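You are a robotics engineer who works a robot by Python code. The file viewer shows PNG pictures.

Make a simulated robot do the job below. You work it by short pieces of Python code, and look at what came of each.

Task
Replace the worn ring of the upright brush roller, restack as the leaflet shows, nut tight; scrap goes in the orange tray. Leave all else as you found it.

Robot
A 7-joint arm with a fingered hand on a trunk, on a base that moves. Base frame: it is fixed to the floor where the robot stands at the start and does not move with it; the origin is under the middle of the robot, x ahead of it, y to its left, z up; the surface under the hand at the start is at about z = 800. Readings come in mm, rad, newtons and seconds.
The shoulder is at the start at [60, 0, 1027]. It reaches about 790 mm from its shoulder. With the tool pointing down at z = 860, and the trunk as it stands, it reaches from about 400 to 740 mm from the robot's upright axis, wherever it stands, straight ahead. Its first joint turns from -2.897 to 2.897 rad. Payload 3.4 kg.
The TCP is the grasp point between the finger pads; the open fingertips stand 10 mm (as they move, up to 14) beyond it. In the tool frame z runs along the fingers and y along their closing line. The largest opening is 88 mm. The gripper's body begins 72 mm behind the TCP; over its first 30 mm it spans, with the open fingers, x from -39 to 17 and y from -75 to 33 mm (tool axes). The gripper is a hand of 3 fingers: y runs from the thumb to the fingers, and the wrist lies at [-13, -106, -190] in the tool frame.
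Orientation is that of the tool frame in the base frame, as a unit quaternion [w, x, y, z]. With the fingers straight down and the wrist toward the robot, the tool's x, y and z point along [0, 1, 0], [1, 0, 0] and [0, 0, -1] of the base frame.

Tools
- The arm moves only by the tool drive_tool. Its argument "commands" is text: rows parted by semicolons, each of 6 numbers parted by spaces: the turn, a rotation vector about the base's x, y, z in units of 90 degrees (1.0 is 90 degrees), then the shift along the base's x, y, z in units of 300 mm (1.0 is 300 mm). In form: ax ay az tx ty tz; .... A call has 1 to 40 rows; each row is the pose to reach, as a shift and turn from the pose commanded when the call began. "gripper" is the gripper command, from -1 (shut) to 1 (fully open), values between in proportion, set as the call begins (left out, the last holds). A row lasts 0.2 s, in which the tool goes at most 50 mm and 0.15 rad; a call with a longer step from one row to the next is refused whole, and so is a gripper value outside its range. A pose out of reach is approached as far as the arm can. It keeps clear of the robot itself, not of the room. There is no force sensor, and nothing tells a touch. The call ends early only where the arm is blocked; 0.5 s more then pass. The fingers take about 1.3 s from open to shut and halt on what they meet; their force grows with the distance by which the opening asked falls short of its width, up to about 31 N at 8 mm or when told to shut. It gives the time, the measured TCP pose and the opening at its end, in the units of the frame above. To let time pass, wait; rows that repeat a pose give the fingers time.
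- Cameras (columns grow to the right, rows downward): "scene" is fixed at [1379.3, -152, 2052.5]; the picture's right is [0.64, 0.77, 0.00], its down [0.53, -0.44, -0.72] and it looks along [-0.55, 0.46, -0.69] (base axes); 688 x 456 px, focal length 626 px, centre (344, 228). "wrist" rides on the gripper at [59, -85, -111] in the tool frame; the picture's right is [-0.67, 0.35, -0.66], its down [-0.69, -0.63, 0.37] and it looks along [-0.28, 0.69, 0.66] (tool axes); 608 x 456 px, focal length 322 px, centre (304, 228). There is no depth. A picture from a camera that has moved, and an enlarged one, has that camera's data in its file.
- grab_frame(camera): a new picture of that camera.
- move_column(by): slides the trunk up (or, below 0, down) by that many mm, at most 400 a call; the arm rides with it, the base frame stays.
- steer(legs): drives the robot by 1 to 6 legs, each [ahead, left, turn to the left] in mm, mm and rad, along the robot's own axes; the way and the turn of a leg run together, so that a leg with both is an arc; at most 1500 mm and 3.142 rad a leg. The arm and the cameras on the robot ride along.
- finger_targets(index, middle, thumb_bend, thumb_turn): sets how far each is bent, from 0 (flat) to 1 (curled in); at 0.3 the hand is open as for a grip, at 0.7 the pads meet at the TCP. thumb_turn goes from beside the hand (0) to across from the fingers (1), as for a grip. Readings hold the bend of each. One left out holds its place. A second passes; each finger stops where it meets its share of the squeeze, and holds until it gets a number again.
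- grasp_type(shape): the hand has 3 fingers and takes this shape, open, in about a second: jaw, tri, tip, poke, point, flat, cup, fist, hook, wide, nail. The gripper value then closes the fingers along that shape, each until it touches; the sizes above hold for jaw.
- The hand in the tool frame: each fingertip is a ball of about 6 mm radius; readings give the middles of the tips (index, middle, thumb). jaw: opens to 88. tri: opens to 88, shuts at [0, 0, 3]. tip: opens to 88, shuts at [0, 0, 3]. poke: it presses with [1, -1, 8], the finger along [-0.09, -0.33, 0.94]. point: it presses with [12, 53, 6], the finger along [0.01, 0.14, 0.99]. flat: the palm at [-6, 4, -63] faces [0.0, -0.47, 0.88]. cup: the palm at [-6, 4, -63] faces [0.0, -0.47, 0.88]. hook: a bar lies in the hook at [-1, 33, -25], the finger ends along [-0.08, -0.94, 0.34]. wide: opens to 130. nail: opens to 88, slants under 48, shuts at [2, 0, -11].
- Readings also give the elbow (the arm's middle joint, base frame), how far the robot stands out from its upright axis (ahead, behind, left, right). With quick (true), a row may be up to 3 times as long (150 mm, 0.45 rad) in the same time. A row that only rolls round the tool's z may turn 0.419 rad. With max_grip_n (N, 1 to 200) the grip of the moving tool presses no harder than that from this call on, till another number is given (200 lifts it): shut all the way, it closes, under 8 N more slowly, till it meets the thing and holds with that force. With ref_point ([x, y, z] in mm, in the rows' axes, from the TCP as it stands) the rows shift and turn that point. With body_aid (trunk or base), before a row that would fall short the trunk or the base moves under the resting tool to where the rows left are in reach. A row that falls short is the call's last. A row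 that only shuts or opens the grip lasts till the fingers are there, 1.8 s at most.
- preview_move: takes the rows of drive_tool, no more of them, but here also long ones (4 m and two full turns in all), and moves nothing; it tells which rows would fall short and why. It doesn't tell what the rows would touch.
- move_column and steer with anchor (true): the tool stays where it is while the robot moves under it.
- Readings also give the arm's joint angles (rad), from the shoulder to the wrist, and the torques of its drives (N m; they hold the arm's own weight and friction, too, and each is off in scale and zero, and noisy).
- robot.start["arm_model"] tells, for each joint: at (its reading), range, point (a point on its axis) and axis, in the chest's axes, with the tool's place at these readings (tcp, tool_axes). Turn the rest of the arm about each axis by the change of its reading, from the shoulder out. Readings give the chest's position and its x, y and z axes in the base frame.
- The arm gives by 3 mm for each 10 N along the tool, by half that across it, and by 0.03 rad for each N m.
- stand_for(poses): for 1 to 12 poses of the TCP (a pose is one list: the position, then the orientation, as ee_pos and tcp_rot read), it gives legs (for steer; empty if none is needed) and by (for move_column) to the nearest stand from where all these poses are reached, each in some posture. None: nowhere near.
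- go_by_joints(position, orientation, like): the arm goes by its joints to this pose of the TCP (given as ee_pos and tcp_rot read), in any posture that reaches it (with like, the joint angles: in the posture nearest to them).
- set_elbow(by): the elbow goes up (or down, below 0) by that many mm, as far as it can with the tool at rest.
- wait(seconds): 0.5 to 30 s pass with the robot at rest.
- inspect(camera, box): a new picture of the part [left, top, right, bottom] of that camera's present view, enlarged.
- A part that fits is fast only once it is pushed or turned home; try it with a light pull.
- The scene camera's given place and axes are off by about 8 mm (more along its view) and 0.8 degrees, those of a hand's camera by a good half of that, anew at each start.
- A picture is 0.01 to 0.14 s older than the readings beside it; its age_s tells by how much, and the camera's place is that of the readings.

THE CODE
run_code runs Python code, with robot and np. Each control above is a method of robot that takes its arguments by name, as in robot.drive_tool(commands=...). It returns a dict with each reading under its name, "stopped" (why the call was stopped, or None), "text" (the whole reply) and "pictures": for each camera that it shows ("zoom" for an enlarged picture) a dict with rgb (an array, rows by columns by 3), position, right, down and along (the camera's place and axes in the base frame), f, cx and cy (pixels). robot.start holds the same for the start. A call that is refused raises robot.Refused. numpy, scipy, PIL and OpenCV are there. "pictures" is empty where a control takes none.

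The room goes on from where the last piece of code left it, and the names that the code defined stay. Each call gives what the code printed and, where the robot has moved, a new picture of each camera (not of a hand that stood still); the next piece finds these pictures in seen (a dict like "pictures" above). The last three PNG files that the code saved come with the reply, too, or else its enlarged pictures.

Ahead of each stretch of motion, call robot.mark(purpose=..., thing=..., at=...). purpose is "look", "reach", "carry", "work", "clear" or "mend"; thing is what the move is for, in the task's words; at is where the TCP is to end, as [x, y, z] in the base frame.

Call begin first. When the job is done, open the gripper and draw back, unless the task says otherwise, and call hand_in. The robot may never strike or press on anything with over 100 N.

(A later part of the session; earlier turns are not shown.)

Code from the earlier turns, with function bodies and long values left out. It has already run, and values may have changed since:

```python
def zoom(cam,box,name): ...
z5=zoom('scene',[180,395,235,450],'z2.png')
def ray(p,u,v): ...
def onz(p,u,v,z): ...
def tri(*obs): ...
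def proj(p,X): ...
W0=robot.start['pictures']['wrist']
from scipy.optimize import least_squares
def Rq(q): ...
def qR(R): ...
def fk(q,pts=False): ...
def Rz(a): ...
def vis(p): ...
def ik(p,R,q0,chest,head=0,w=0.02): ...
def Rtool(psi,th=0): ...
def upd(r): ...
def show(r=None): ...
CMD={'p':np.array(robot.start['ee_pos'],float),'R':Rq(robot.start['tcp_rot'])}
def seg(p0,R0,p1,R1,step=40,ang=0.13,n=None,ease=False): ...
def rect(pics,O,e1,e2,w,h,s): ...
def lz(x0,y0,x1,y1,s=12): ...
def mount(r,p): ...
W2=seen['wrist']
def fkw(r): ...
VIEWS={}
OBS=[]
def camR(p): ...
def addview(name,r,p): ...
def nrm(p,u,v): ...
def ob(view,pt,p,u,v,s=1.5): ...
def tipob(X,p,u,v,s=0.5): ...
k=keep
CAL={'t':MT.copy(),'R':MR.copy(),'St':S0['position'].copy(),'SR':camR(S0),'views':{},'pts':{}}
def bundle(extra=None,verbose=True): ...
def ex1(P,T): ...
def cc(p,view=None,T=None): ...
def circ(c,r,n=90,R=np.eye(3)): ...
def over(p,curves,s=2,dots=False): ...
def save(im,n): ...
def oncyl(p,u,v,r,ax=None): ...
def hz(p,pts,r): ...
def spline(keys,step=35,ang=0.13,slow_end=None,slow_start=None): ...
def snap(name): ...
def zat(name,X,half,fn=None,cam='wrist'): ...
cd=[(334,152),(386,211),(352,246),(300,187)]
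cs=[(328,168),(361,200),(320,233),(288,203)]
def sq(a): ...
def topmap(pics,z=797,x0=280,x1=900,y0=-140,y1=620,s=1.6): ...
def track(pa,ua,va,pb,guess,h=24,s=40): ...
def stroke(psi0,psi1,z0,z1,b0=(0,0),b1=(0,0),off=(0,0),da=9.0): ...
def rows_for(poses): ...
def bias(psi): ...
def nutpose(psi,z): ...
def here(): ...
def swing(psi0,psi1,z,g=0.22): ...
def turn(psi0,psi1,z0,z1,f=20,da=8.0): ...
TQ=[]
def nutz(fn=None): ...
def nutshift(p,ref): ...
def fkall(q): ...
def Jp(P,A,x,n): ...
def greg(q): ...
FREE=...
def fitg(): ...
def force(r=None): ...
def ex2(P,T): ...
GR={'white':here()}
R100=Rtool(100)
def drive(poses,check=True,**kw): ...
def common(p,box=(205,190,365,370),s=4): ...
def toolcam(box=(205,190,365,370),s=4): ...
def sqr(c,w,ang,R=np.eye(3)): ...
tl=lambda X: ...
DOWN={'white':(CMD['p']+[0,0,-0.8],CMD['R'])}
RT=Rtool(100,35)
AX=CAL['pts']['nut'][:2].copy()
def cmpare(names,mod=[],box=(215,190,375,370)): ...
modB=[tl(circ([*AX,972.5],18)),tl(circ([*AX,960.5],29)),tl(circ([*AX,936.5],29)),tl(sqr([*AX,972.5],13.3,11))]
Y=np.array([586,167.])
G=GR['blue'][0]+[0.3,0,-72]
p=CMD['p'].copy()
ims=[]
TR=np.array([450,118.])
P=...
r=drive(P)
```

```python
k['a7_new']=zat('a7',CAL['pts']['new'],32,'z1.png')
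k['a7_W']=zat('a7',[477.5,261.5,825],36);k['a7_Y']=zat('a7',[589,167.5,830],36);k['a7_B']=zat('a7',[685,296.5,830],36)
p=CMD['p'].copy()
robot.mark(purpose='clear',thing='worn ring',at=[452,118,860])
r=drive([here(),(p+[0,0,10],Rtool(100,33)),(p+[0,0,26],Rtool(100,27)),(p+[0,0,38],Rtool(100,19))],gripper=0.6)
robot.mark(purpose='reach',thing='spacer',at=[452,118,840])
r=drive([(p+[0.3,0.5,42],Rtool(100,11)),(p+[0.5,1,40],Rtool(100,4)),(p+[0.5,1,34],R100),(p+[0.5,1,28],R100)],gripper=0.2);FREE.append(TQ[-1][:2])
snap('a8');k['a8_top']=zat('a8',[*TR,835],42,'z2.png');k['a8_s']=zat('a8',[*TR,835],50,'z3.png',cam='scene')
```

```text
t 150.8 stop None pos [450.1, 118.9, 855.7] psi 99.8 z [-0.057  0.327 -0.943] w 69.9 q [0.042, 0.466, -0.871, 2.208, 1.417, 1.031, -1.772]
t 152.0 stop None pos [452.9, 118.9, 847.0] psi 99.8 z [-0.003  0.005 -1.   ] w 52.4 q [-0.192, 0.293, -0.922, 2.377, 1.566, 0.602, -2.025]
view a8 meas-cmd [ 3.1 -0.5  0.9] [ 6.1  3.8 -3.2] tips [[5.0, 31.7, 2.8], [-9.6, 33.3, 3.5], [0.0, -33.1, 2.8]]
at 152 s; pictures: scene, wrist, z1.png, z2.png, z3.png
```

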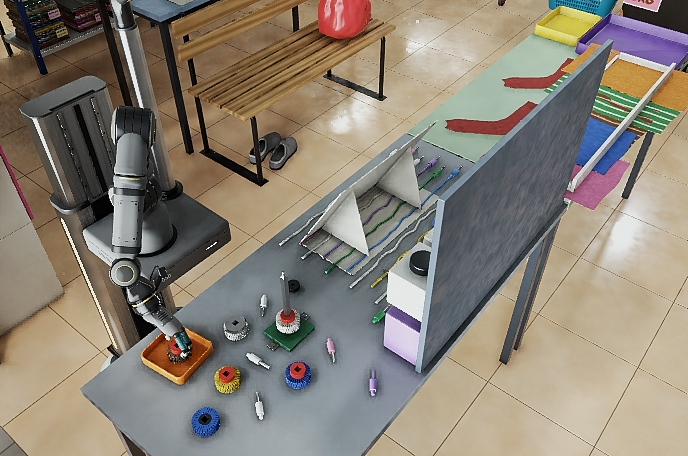

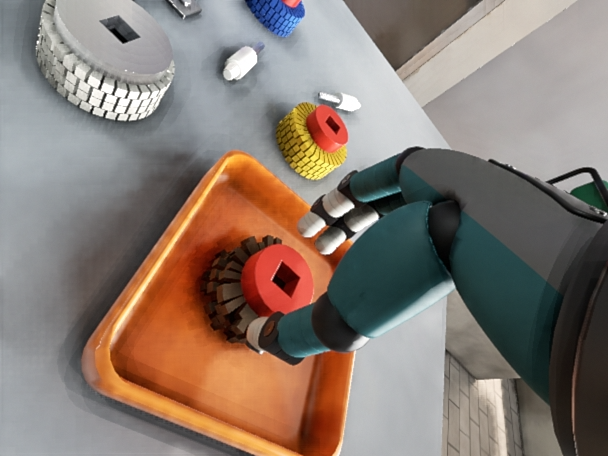

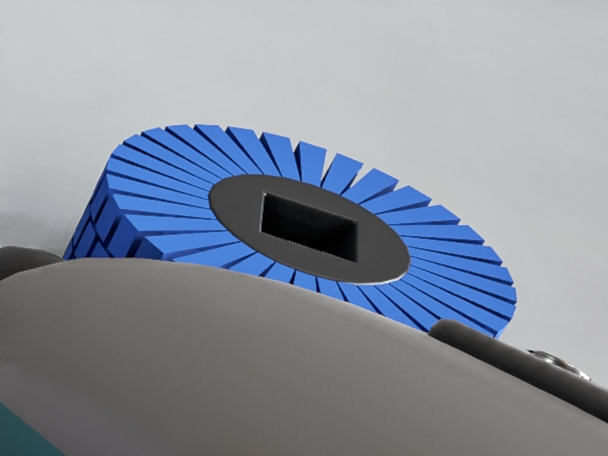

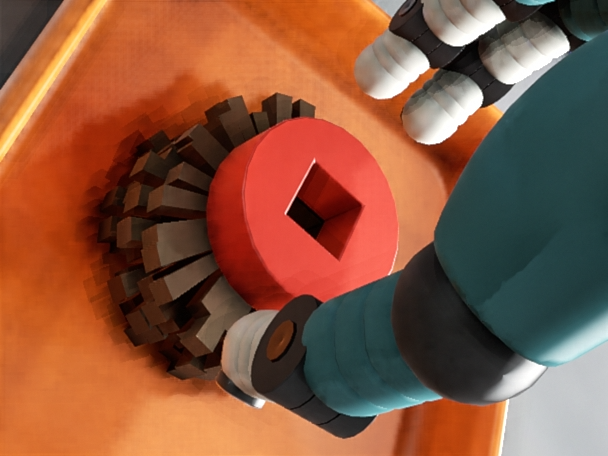

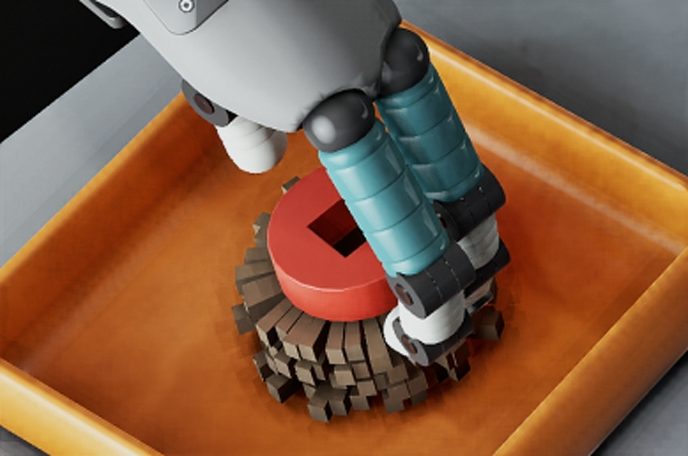

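```python
c8=[(315,158),(364,206),(338,260),(285,214)]
def diagc(c):
    h=[np.r_[x,1.] for x in c];x=np.cross(np.cross(h[0],h[2]),np.cross(h[1],h[3]));return x[:2]/x[2]
ob('a8','sp1',k['a8_top'],338,260,2);ob('a8','sp2',k['a8_top'],364,206,2)
for z in (837,839,841):
    a=np.array([onz(k['a8_top'],u,v,z) for u,v in c8]);print(z,sq(a),a[:,:2].round(1).tolist(),[onz(k['a8_s'],u,v,z)[:2].round(1).tolist() for u,v in [(307,226),(344,257)]])
OBS.pop();OBS.pop()
c7=[(263,191),(359,221),(358,263),(259,232)]
ob('a7','new',k['a7_new'],*diagc(c7),2);ob('a7','sR',k['a7'],190,96,0.7)
bundle(ex2,False);print(CAL['pts']['new'],CAL['pts']['nut'],CAL['t'])
zn=CAL['pts']['new'][2]
print(sq(np.array([onz(cc(k['a7_new'],'a7'),u,v,zn) for u,v in c7])),sq(np.array([onz(cc(k['d_new'],'d'),u,v,zn) for u,v in cd])),sq(np.array([onz(cc(z5,'S'),u,v,zn) for u,v in cs])))
print(VIEWS['a8'][0],CMD['p'])
```

```text
837 (array([455.2, 117.9, 837. ]), np.float64(10.0), np.float64(10.0), array([14.1, 14. , 13.5, 13.7])) [[461.0, 126.1], [463.0, 112.3], [449.8, 110.0], [447.1, 123.4]] [[444.2, 112.2], [457.0, 114.3]]
839 (array([453.6, 118.6, 839. ]), np.float64(10.0), np.float64(10.0), array([13.9, 13.7, 13.2, 13.5])) [[459.2, 126.6], [461.2, 113.0], [448.2, 110.8], [445.6, 124.0]] [[445.8, 111.8], [458.5, 113.9]]
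841 (array([451.9, 119.3, 841. ]), np.float64(10.0), np.float64(10.0), array([13.6, 13.5, 13. , 13.2])) [[457.5, 127.1], [459.5, 113.8], [446.6, 111.6], [444.1, 124.6]] [[447.3, 111.3], [460.0, 113.5]]
[650.41   72.461 822.738] [ 561.95   360.128 1022.462] [  56.651  -90.379 -110.285]
(array([650.5,  72.5, 822.7]), np.float64(8.7), np.float64(8.7), array([13.5, 13.9, 13.5, 13.8])) (array([650.4,  72.4, 822.7]), np.float64(8.0), np.float64(8.0), array([13.5, 13.3, 13.6, 13.1])) (array([650.4,  72.4, 822.7]), np.float64(7.7), np.float64(7.7), array([13.3, 13.6, 13.1, 12.9]))
[453.601 118.54  846.693] [450.5 119.  845.8]
at 152 s; pictures: none, as the robot has not moved
```

```python
p=CMD['p']+[-0.8,1.0,-7.2]
r=drive([(p+[0,0,2.5],R100),(p,R100)]);print(force())
robot.mark(purpose='carry',thing='spacer',at=[650,72,835])
r=drive([here()],gripper=-1,max_grip_n=9);print(force())
snap('a9');k['a9_top']=zat('a9',[*TR,835],42)
assert 22<r['grip_width']<36
NEW=CAL['pts']['new'][:2].copy();R98=Rtool(98)
P=spline([(p+[0,0,35],R100),([520,98,885],R100),([620,76,880],R98),([NEW[0]-2.8,NEW[1]+0.5,860],R98),([NEW[0]-2.8,NEW[1]+0.5,846],R98)],step=36,slow_start=(6,8),slow_end=(4,8))
r=drive(P);FREE.append(TQ[-1][:2])
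snap('b1');k['b1_top']=zat('b1',[*NEW,832],45,'z2.png');k['b1_s']=zat('b1',[*NEW,830],50,'z3.png',cam='scene')
save(cmpare(['a9_top','b1_top'],[]),'z1.png')
```

```text
t 152.8 stop None pos [452.0, 120.9, 838.5] psi 99.8 z [-0.006  0.005 -1.   ] w 52.7 q [-0.182, 0.316, -0.906, 2.388, 1.621, 0.609, -2.072]
[-0.9 -0.2  3.5]
t 154.8 stop None pos [451.9, 121.1, 838.6] psi 99.8 z [-0.006  0.005 -1.   ] w 29.2 q [-0.182, 0.314, -0.906, 2.388, 1.62, 0.609, -2.072]
[-1.  -0.   3.4]
view a9 meas-cmd [1.8 1.1 0.3] [ 4.4  5.1 -3.6] tips [[4.9, 18.7, 2.5], [-10.1, 19.6, 3.4], [0.6, -23.0, 3.0]]
t 157.8 stop None pos [649.7, 73.0, 845.9] psi 98.0 z [-0.006  0.005 -1.   ] w 28.9 q [0.059, 0.911, -0.759, 1.445, 1.419, 0.792, -1.389]
view b1 meas-cmd [2.5 0.3 0.2] [ 6.2  7.  -0.1] tips [[4.9, 18.7, 2.5], [-9.1, 20.0, 2.9], [0.6, -23.0, 3.0]]
at 158 s; pictures: scene, wrist, z2.png, z3.png, z1.png
```

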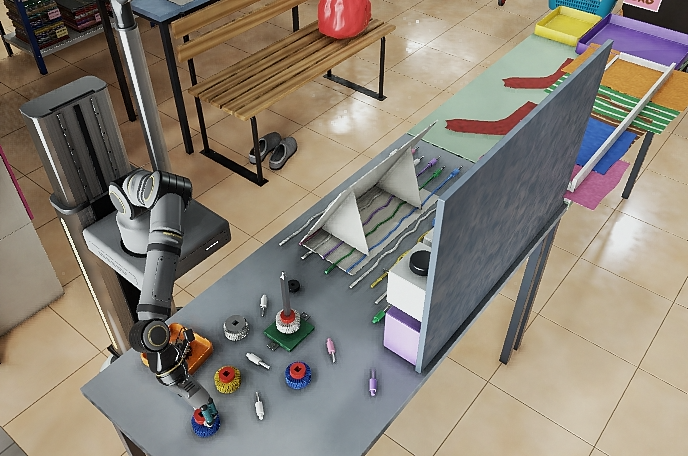

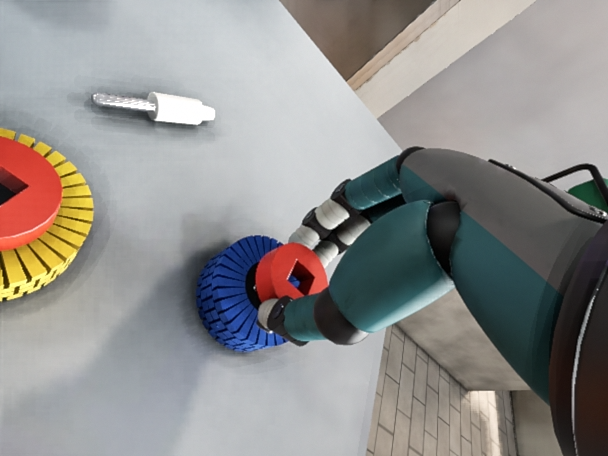

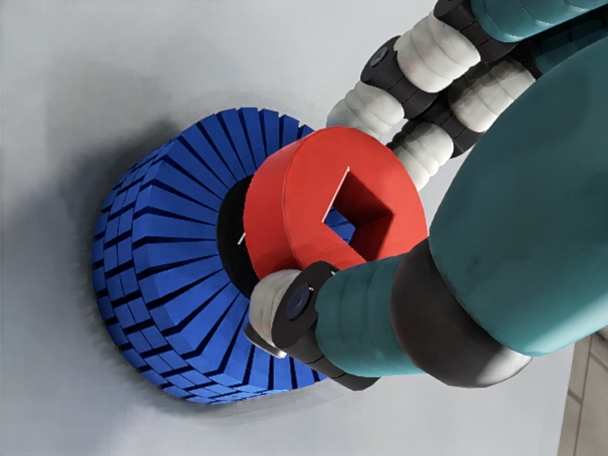

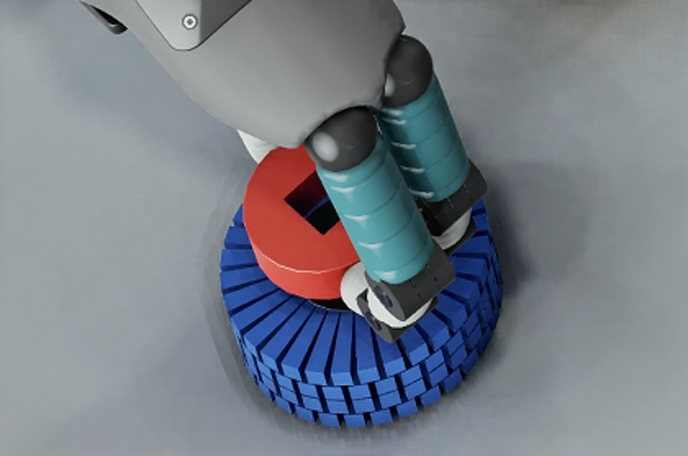

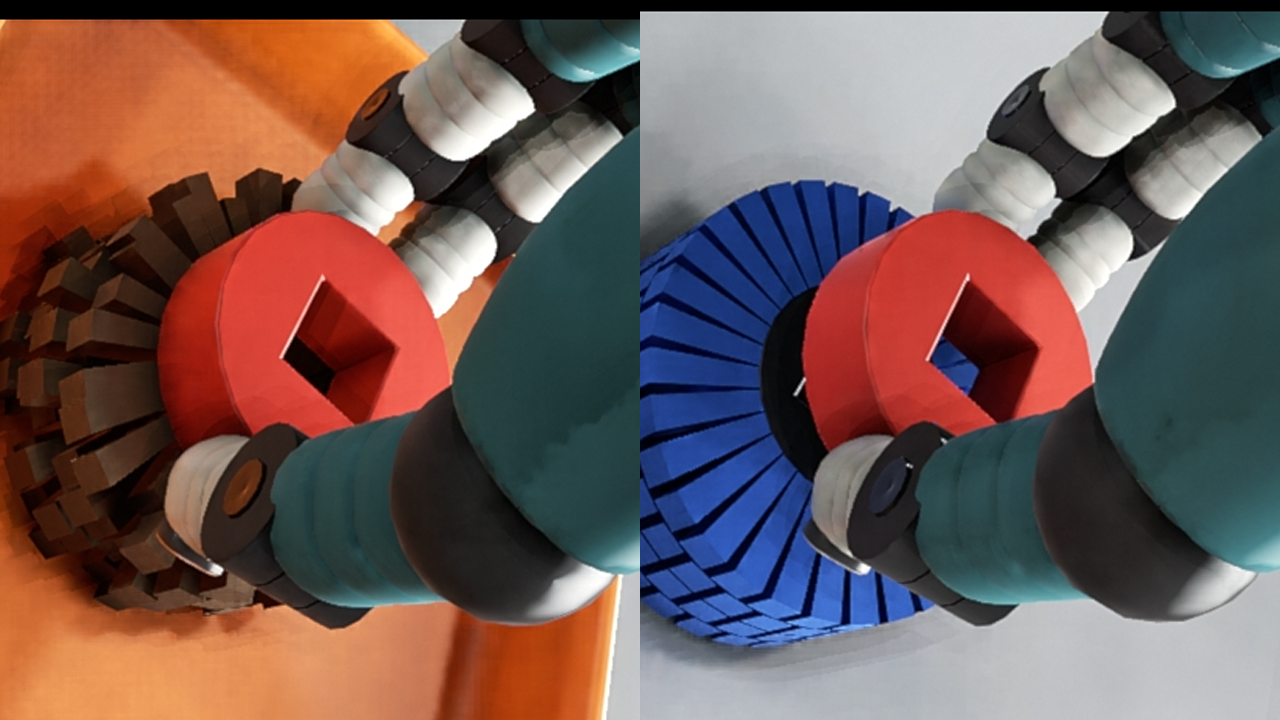

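```python
def fitsq(obs,x0,w=13.3,zpri=None,wpri=0.15):
    "obs: (picture,u,v); corners are matched to the nearest model corner"
    def f(x):
        C=sqr(x[:3],x[4],x[3])[:4];res=[]
        for p,u,v in obs:
            uv=np.array([proj(p,c) for c in C]);j=np.argmin(np.linalg.norm(uv-[u,v],axis=1))
            res+=list((uv[j]-[u,v])*((C[j]-p['position'])@p['along'])/p['f']/0.2)
        return np.r_[res,(x[4]-w)/wpri,0 if zpri is None else (x[2]-zpri[0])/zpri[1]]
    s=least_squares(f,np.r_[x0,w]);return s.x.round(2),round(float(np.sqrt(np.mean(s.fun**2))*0.2),2)
pw,psn=k['b1_top'],k['b1_s']
ow=[(pw,349,167),(pw,324,222),(pw,394,215)];os_=[(psn,284,200),(psn,323,236)]
print('both',fitsq(ow+os_,[650,72,847,8]))
print('wrist',fitsq(ow,[650,72,847,8],zpri=(847.2,.2)),'scene',fitsq(os_,[650,72,847,8],zpri=(847.2,.2)))
print('ring corner',onz(pw,238,244,823.3),sqr([*NEW,823.3],13.3,8)[:4])
xs=fitsq(ow+os_,[650,72,847,8])[0]
mod=[circ([*NEW,823.3],29),circ([*NEW,823.3],14.3),circ(xs[:3],18),sqr(xs[:3],13.3,xs[3]),circ([*NEW,799.3],29)]
save(over(pw,mod,dots=True),'z1.png');save(over(psn,mod,dots=True),'z2.png')
```

```text
both (array([650.2 ,  70.27, 847.  ,   8.19,  13.31]), 0.23)
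wrist (array([650.09,  70.48, 847.19,   8.18,  13.23]), 0.24) scene (array([650.17,  70.04, 847.2 ,   8.8 ,  13.26]), 0.05)
ring corner [642.363  78.695 823.3  ] [[656.07   79.972 823.3  ]
 [642.899  78.121 823.3  ]
 [644.75   64.95  823.3  ]
 [657.921  66.801 823.3  ]]
at 158 s; pictures: z1.png, z2.png
```

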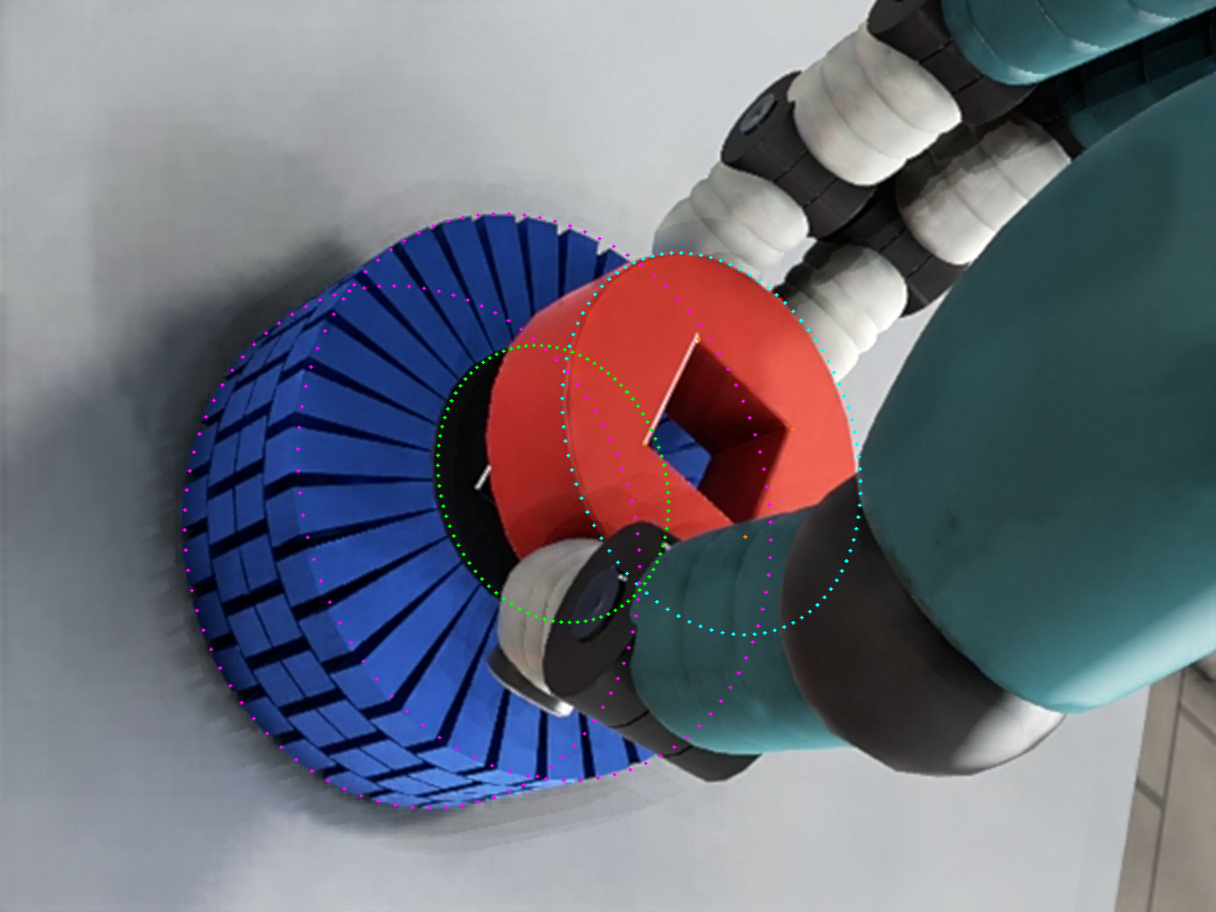

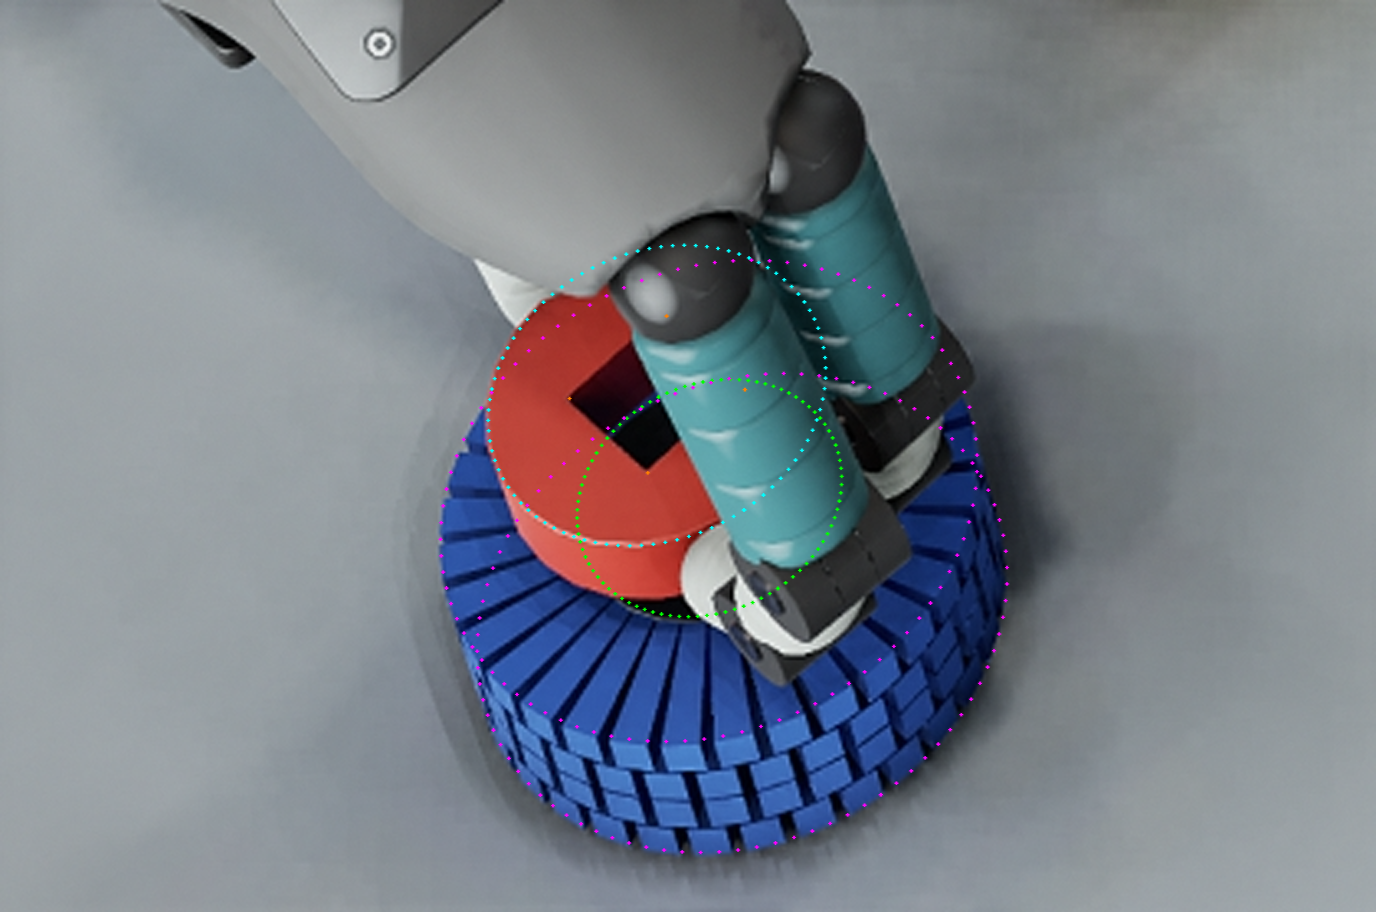

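```python
p=CMD['p']+[0.1,2.3,-11.8]
r=drive([(p+[0,0,6],R98),(p+[0,0,2],R98),(p,R98)]);print(force())
snap('b2');k['b2_top']=zat('b2',[*NEW,832],45);k['b2_s']=zat('b2',[*NEW,830],50,cam='scene')
mod=[circ([*NEW,823.3],29),circ([*NEW,835.3],18),sqr([*NEW,835.3],13.3,8),circ([*NEW,799.3],29)]
save(over(k['b2_top'],mod,dots=True),'z1.png');save(over(k['b2_s'],mod,dots=True),'z2.png')
```

```text
t 158.8 stop None pos [648.6, 75.4, 835.5] psi 98.0 z [-0.006  0.005 -1.   ] w 29.2 q [0.047, 0.934, -0.764, 1.456, 1.459, 0.785, -1.417]
[-1.4  0.6  2.2]
view b2 meas-cmd [1.6 0.5 0.8] [5.4 6.  0.6] tips [[4.9, 18.7, 2.5], [-9.1, 20.0, 2.9], [0.6, -23.0, 3.0]]
at 159 s; pictures: scene, wrist, z1.png, z2.png
```

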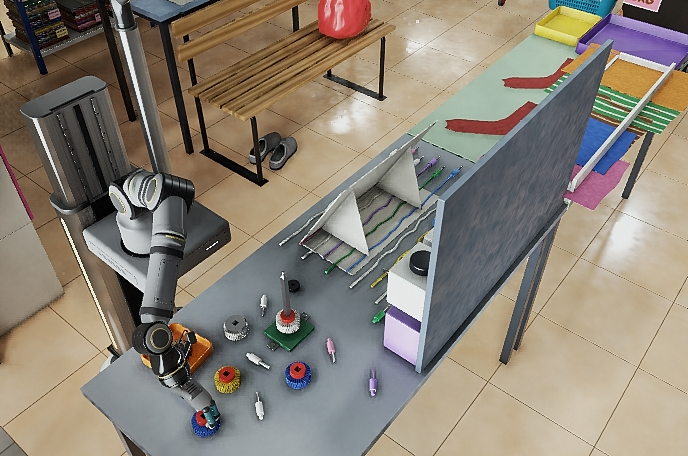

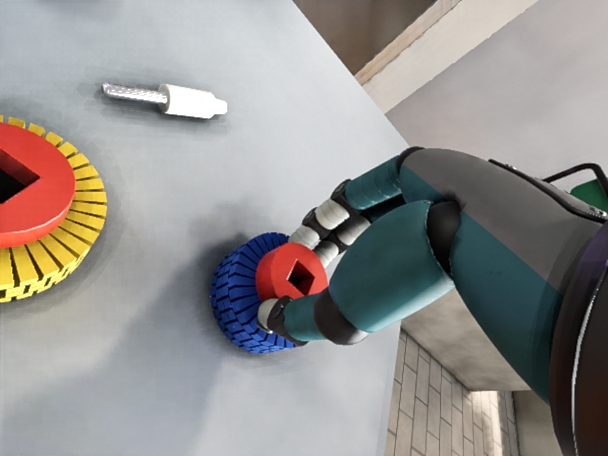

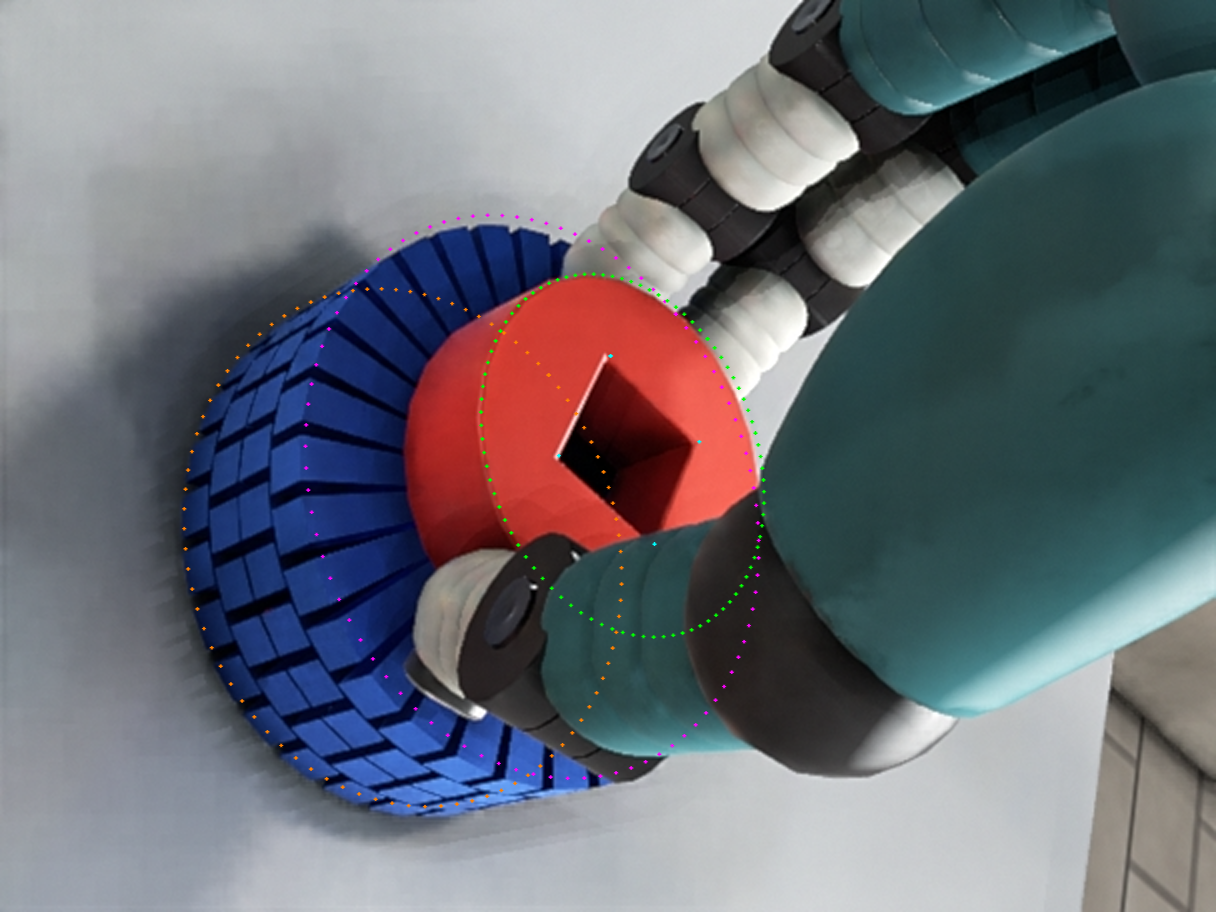

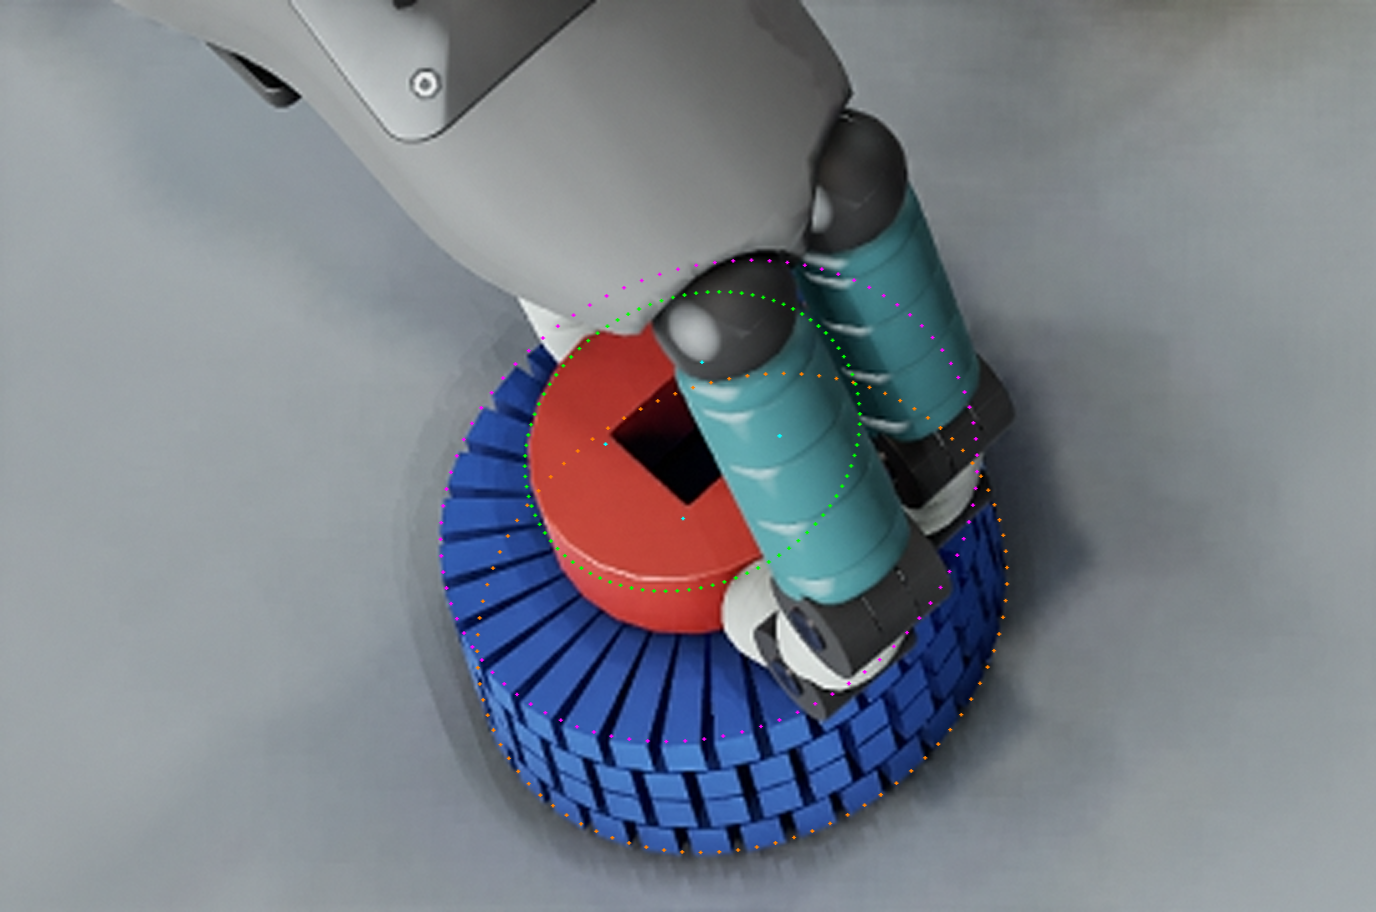

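```python
r=drive([(CMD['p']+[0.2,-1.0,0],R98),(CMD['p']+[0.2,-1.0,-0.6],R98)]);print(force())
p=CMD['p'].copy()
robot.mark(purpose='clear',thing='spacer',at=[650,72,850])
r=drive([here(),(p+[0,0,8],R98),(p+[0,-2,16],Rtool(97.7,7))],gripper=0.82);FREE.append(TQ[-1][:2])
snap('b3');k['b3_top']=zat('b3',[*NEW,832],42);k['b3_s']=zat('b3',[*NEW,830],50,cam='scene')
save(over(k['b3_top'],mod,dots=True),'z1.png');save(over(k['b3_s'],mod,dots=True),'z2.png')
```

```text
t 159.7 stop None pos [648.7, 75.2, 833.1] psi 98.0 z [-0.006  0.005 -1.   ] w 30.0 q [0.052, 0.941, -0.763, 1.447, 1.459, 0.787, -1.415]
[-0.9  0.3  1.3]
t 162.1 stop None pos [648.8, 71.4, 850.9] psi 97.6 z [-0.015  0.122 -0.992] w 80.1 q [0.126, 0.941, -0.749, 1.381, 1.435, 0.911, -1.332]
view b3 meas-cmd [ 1.1 -0.8  0.3] [ 1.   0.8 -2.9] tips [[6.5, 45.0, 4.2], [-9.2, 46.6, 4.1], [-0.4, -47.3, 1.6]]
at 162 s; pictures: scene, wrist, z1.png, z2.png
```

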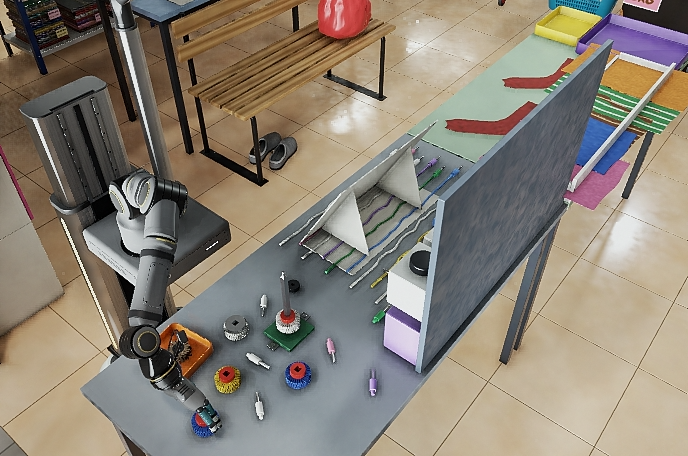

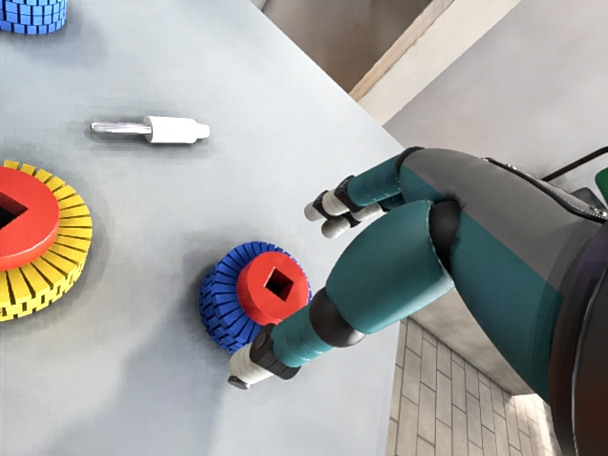

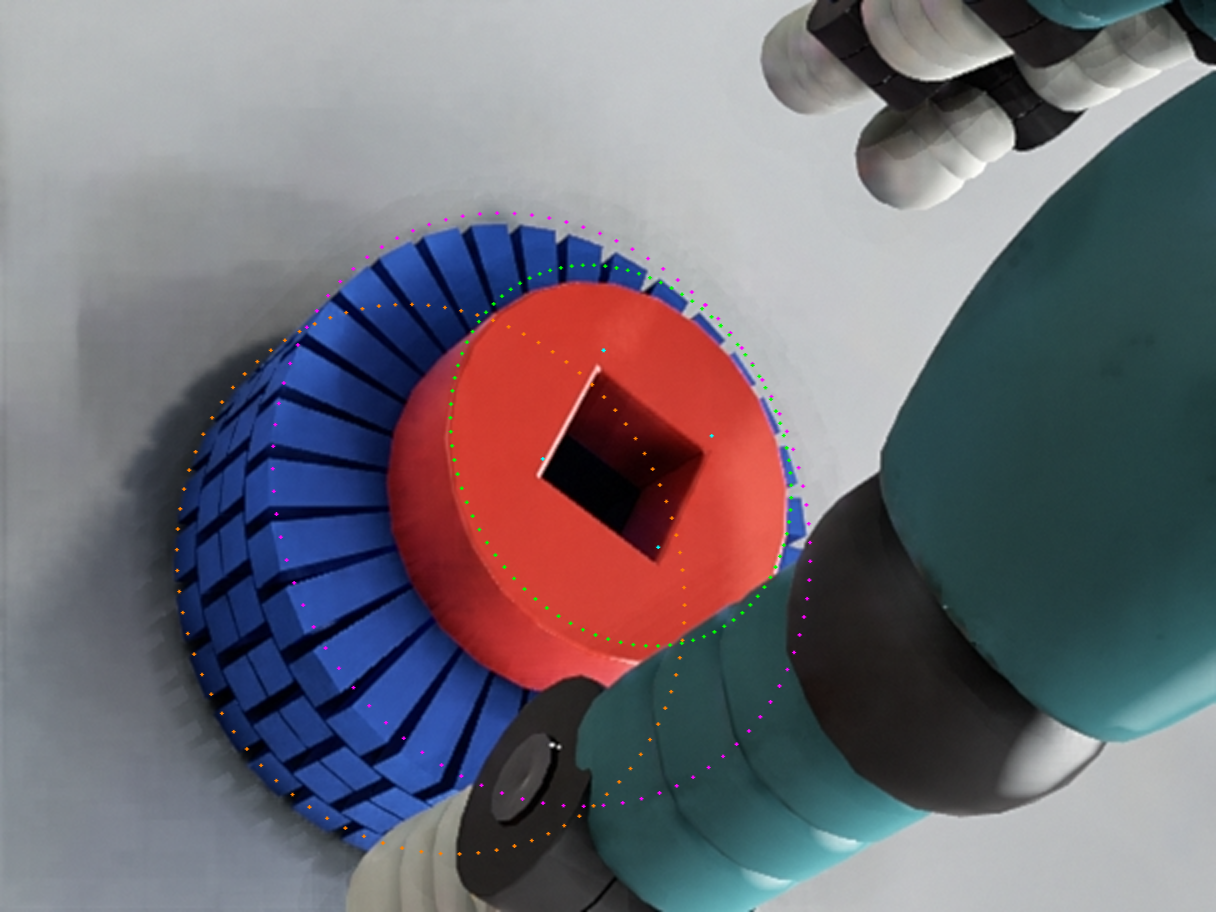

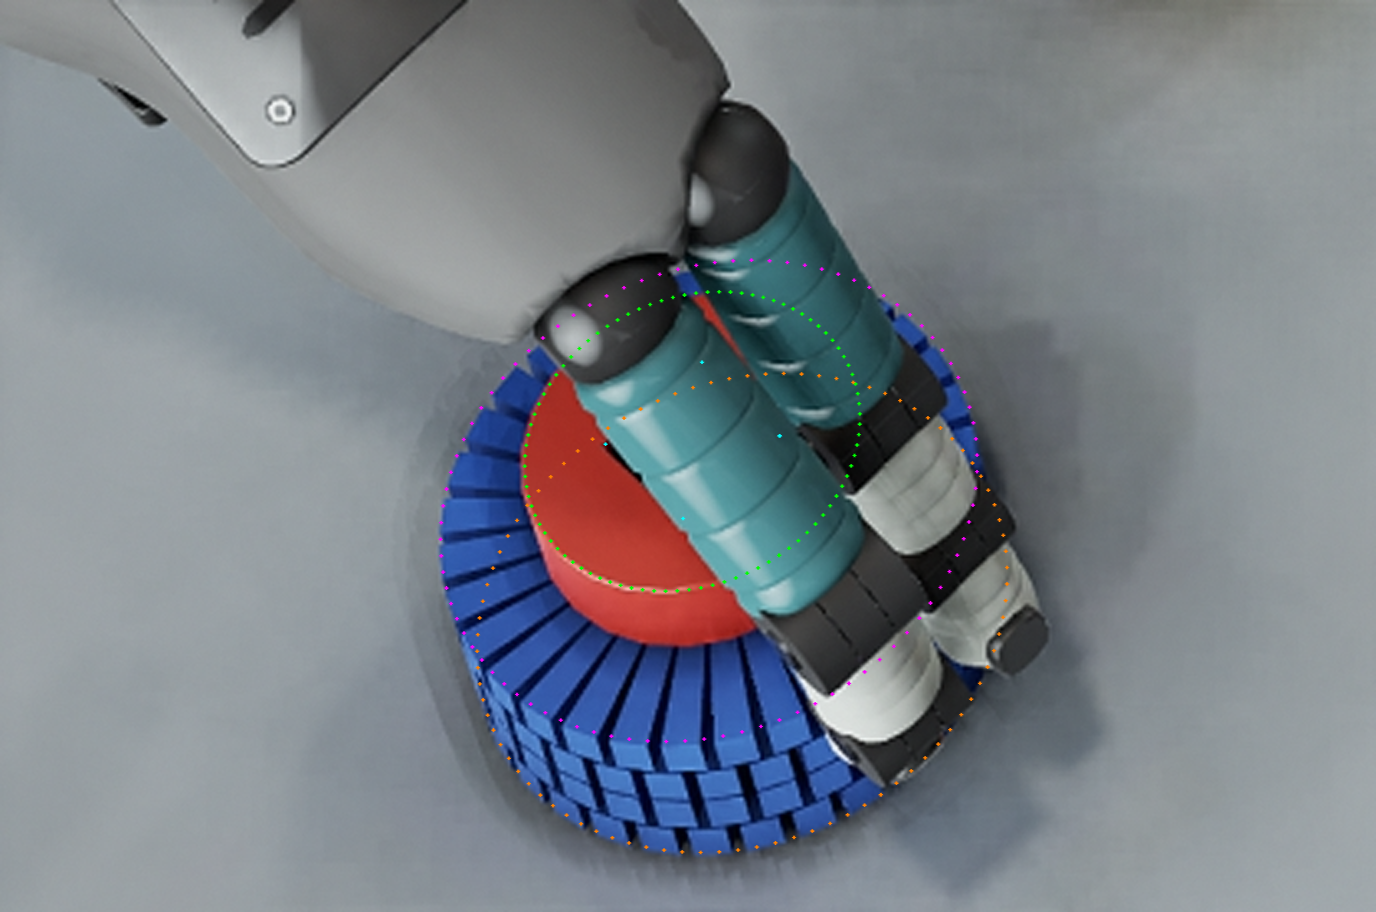

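```python
R97=Rtool(97,35)
robot.mark(purpose='reach',thing='new ring',at=[650,72,817])
G=np.array([648.2,71.5,816.2])
P=spline([(G+[0,-3,22],Rtool(97,26)),(G+[0,-1,9],R97),(G,R97)],step=20,slow_end=(5,6))
r=drive(P);print(force())
snap('b4');k['b4_top']=zat('b4',[*NEW,828],60)
save(cmpare(['t_top','b4_top'],modB),'z1.png')
```

```text
t 164.0 stop None pos [649.7, 71.9, 816.6] psi 97.2 z [-0.078  0.571 -0.817] w 80.1 q [0.473, 1.232, -0.555, 0.96, 1.504, 1.276, -1.093]
[ 0.2 -0.6 -0.2]
view b4 meas-cmd [2.2 1.4 0. ] [2.3 7.8 4.6] tips [[6.5, 45.0, 4.2], [-9.2, 46.6, 4.1], [-0.4, -47.3, 1.6]]
at 164 s; pictures: scene, wrist, z1.png
```

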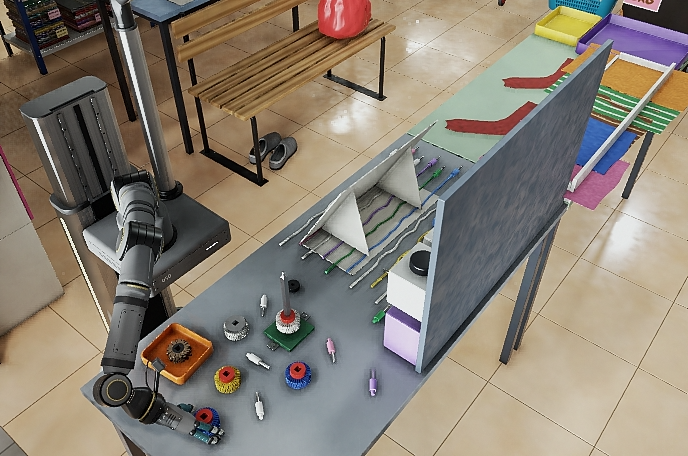

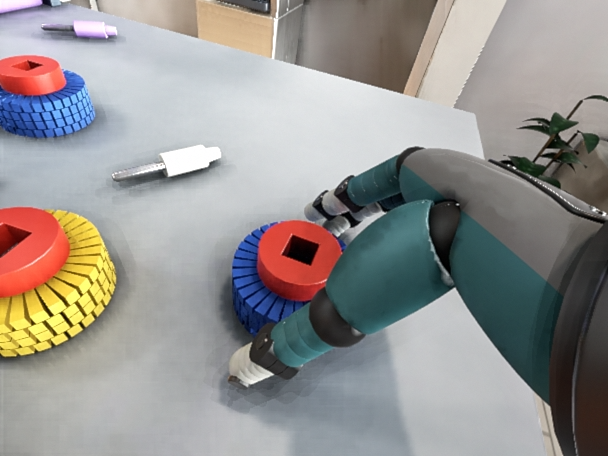

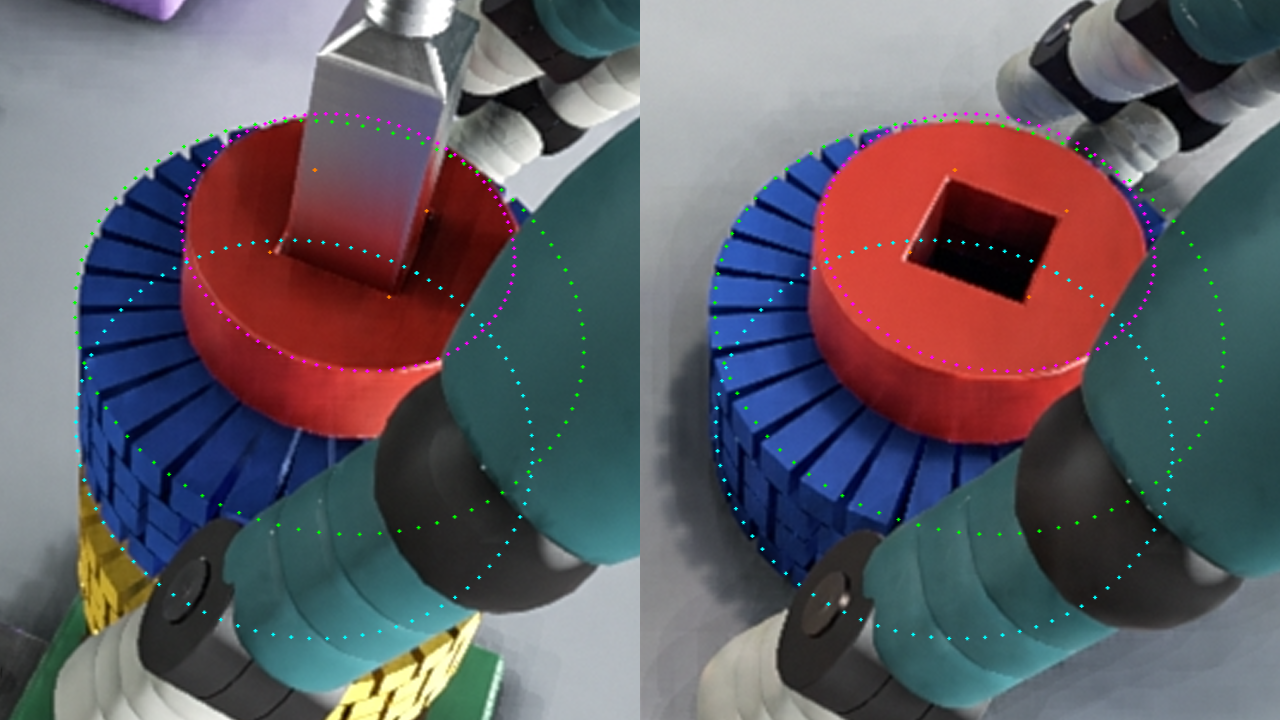

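```python
robot.mark(purpose='carry',thing='new ring and spacer',at=[562,360,882])
r=drive([here()],gripper=-1,max_grip_n=12);assert 45<r['grip_width']<58
p=CMD['p'].copy()
H=np.r_[GR['worn'][0][:2],1038.0]
P=spline([(p+[0,3,55],R97),([610,190,985],Rtool(98.5,35)),([570,310,1046],RT),([H[0],H[1]-6,1046],RT),(H,RT)],step=34,slow_start=(4,8),slow_end=(4,7))
r=drive(P);FREE.append(TQ[-1][:2]);print(len(P),force())
snap('b5');k['b5_top']=zat('b5',[*AX,1045],60);k['b5_s']=zat('b5',[*AX,1030],50,cam='scene');k['b5_low']=zat('b5',[*AX,880],75)
save(cmpare(['a6_top','b5_top'],modB),'z1.png')
def held(view,pic,corners,dz):
    "bore of the top part, from its corners in the comparing picture (common box), at dz above the TCP"
    t,R=CAL['views'].get(view,VIEWS[view]);c=cc(toolcam((215,190,375,370)),T=(t,R))
    return fitsq([(c,u,v) for u,v in corners],[t[0],t[1],t[2]+dz,11],zpri=(t[2]+dz,0.5))
mod=[sqr([*AX,999],12,11),circ([*AX,1016],3),circ([*AX,1021.3],29),circ([*AX,1057.3],18),circ([*AX,1045.3],29)]
save(over(k['b5_s'],mod,dots=True),'z2.png')
save(over(k['b5_low'],[circ([*AX,864.5],18),sqr([*AX,864.5],13,11),circ(CAL['pts']['sL'],5),circ(CAL['pts']['sR'],5)],dots=True),'z3.png')
```

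```text
t 165.6 stop None pos [649.8, 72.0, 816.7] psi 97.2 z [-0.078  0.571 -0.817] w 54.2 q [0.473, 1.232, -0.555, 0.96, 1.504, 1.276, -1.093]
t 169.3 stop None pos [562.1, 359.6, 1038.7] psi 100.1 z [-0.105  0.566 -0.818] w 50.2 q [-0.414, 0.176, -0.656, 1.84, 1.08, 0.836, -0.627]
16 [-0.7 -0.7  0. ]
view b5 meas-cmd [2.7 1.1 0.3] [1.6 4.9 0.5] tips [[5.2, 32.2, 3.3], [-9.6, 33.2, 2.6], [0.0, -31.7, 2.2]]
at 169 s; pictures: scene, wrist, z1.png, z2.png, z3.png
```

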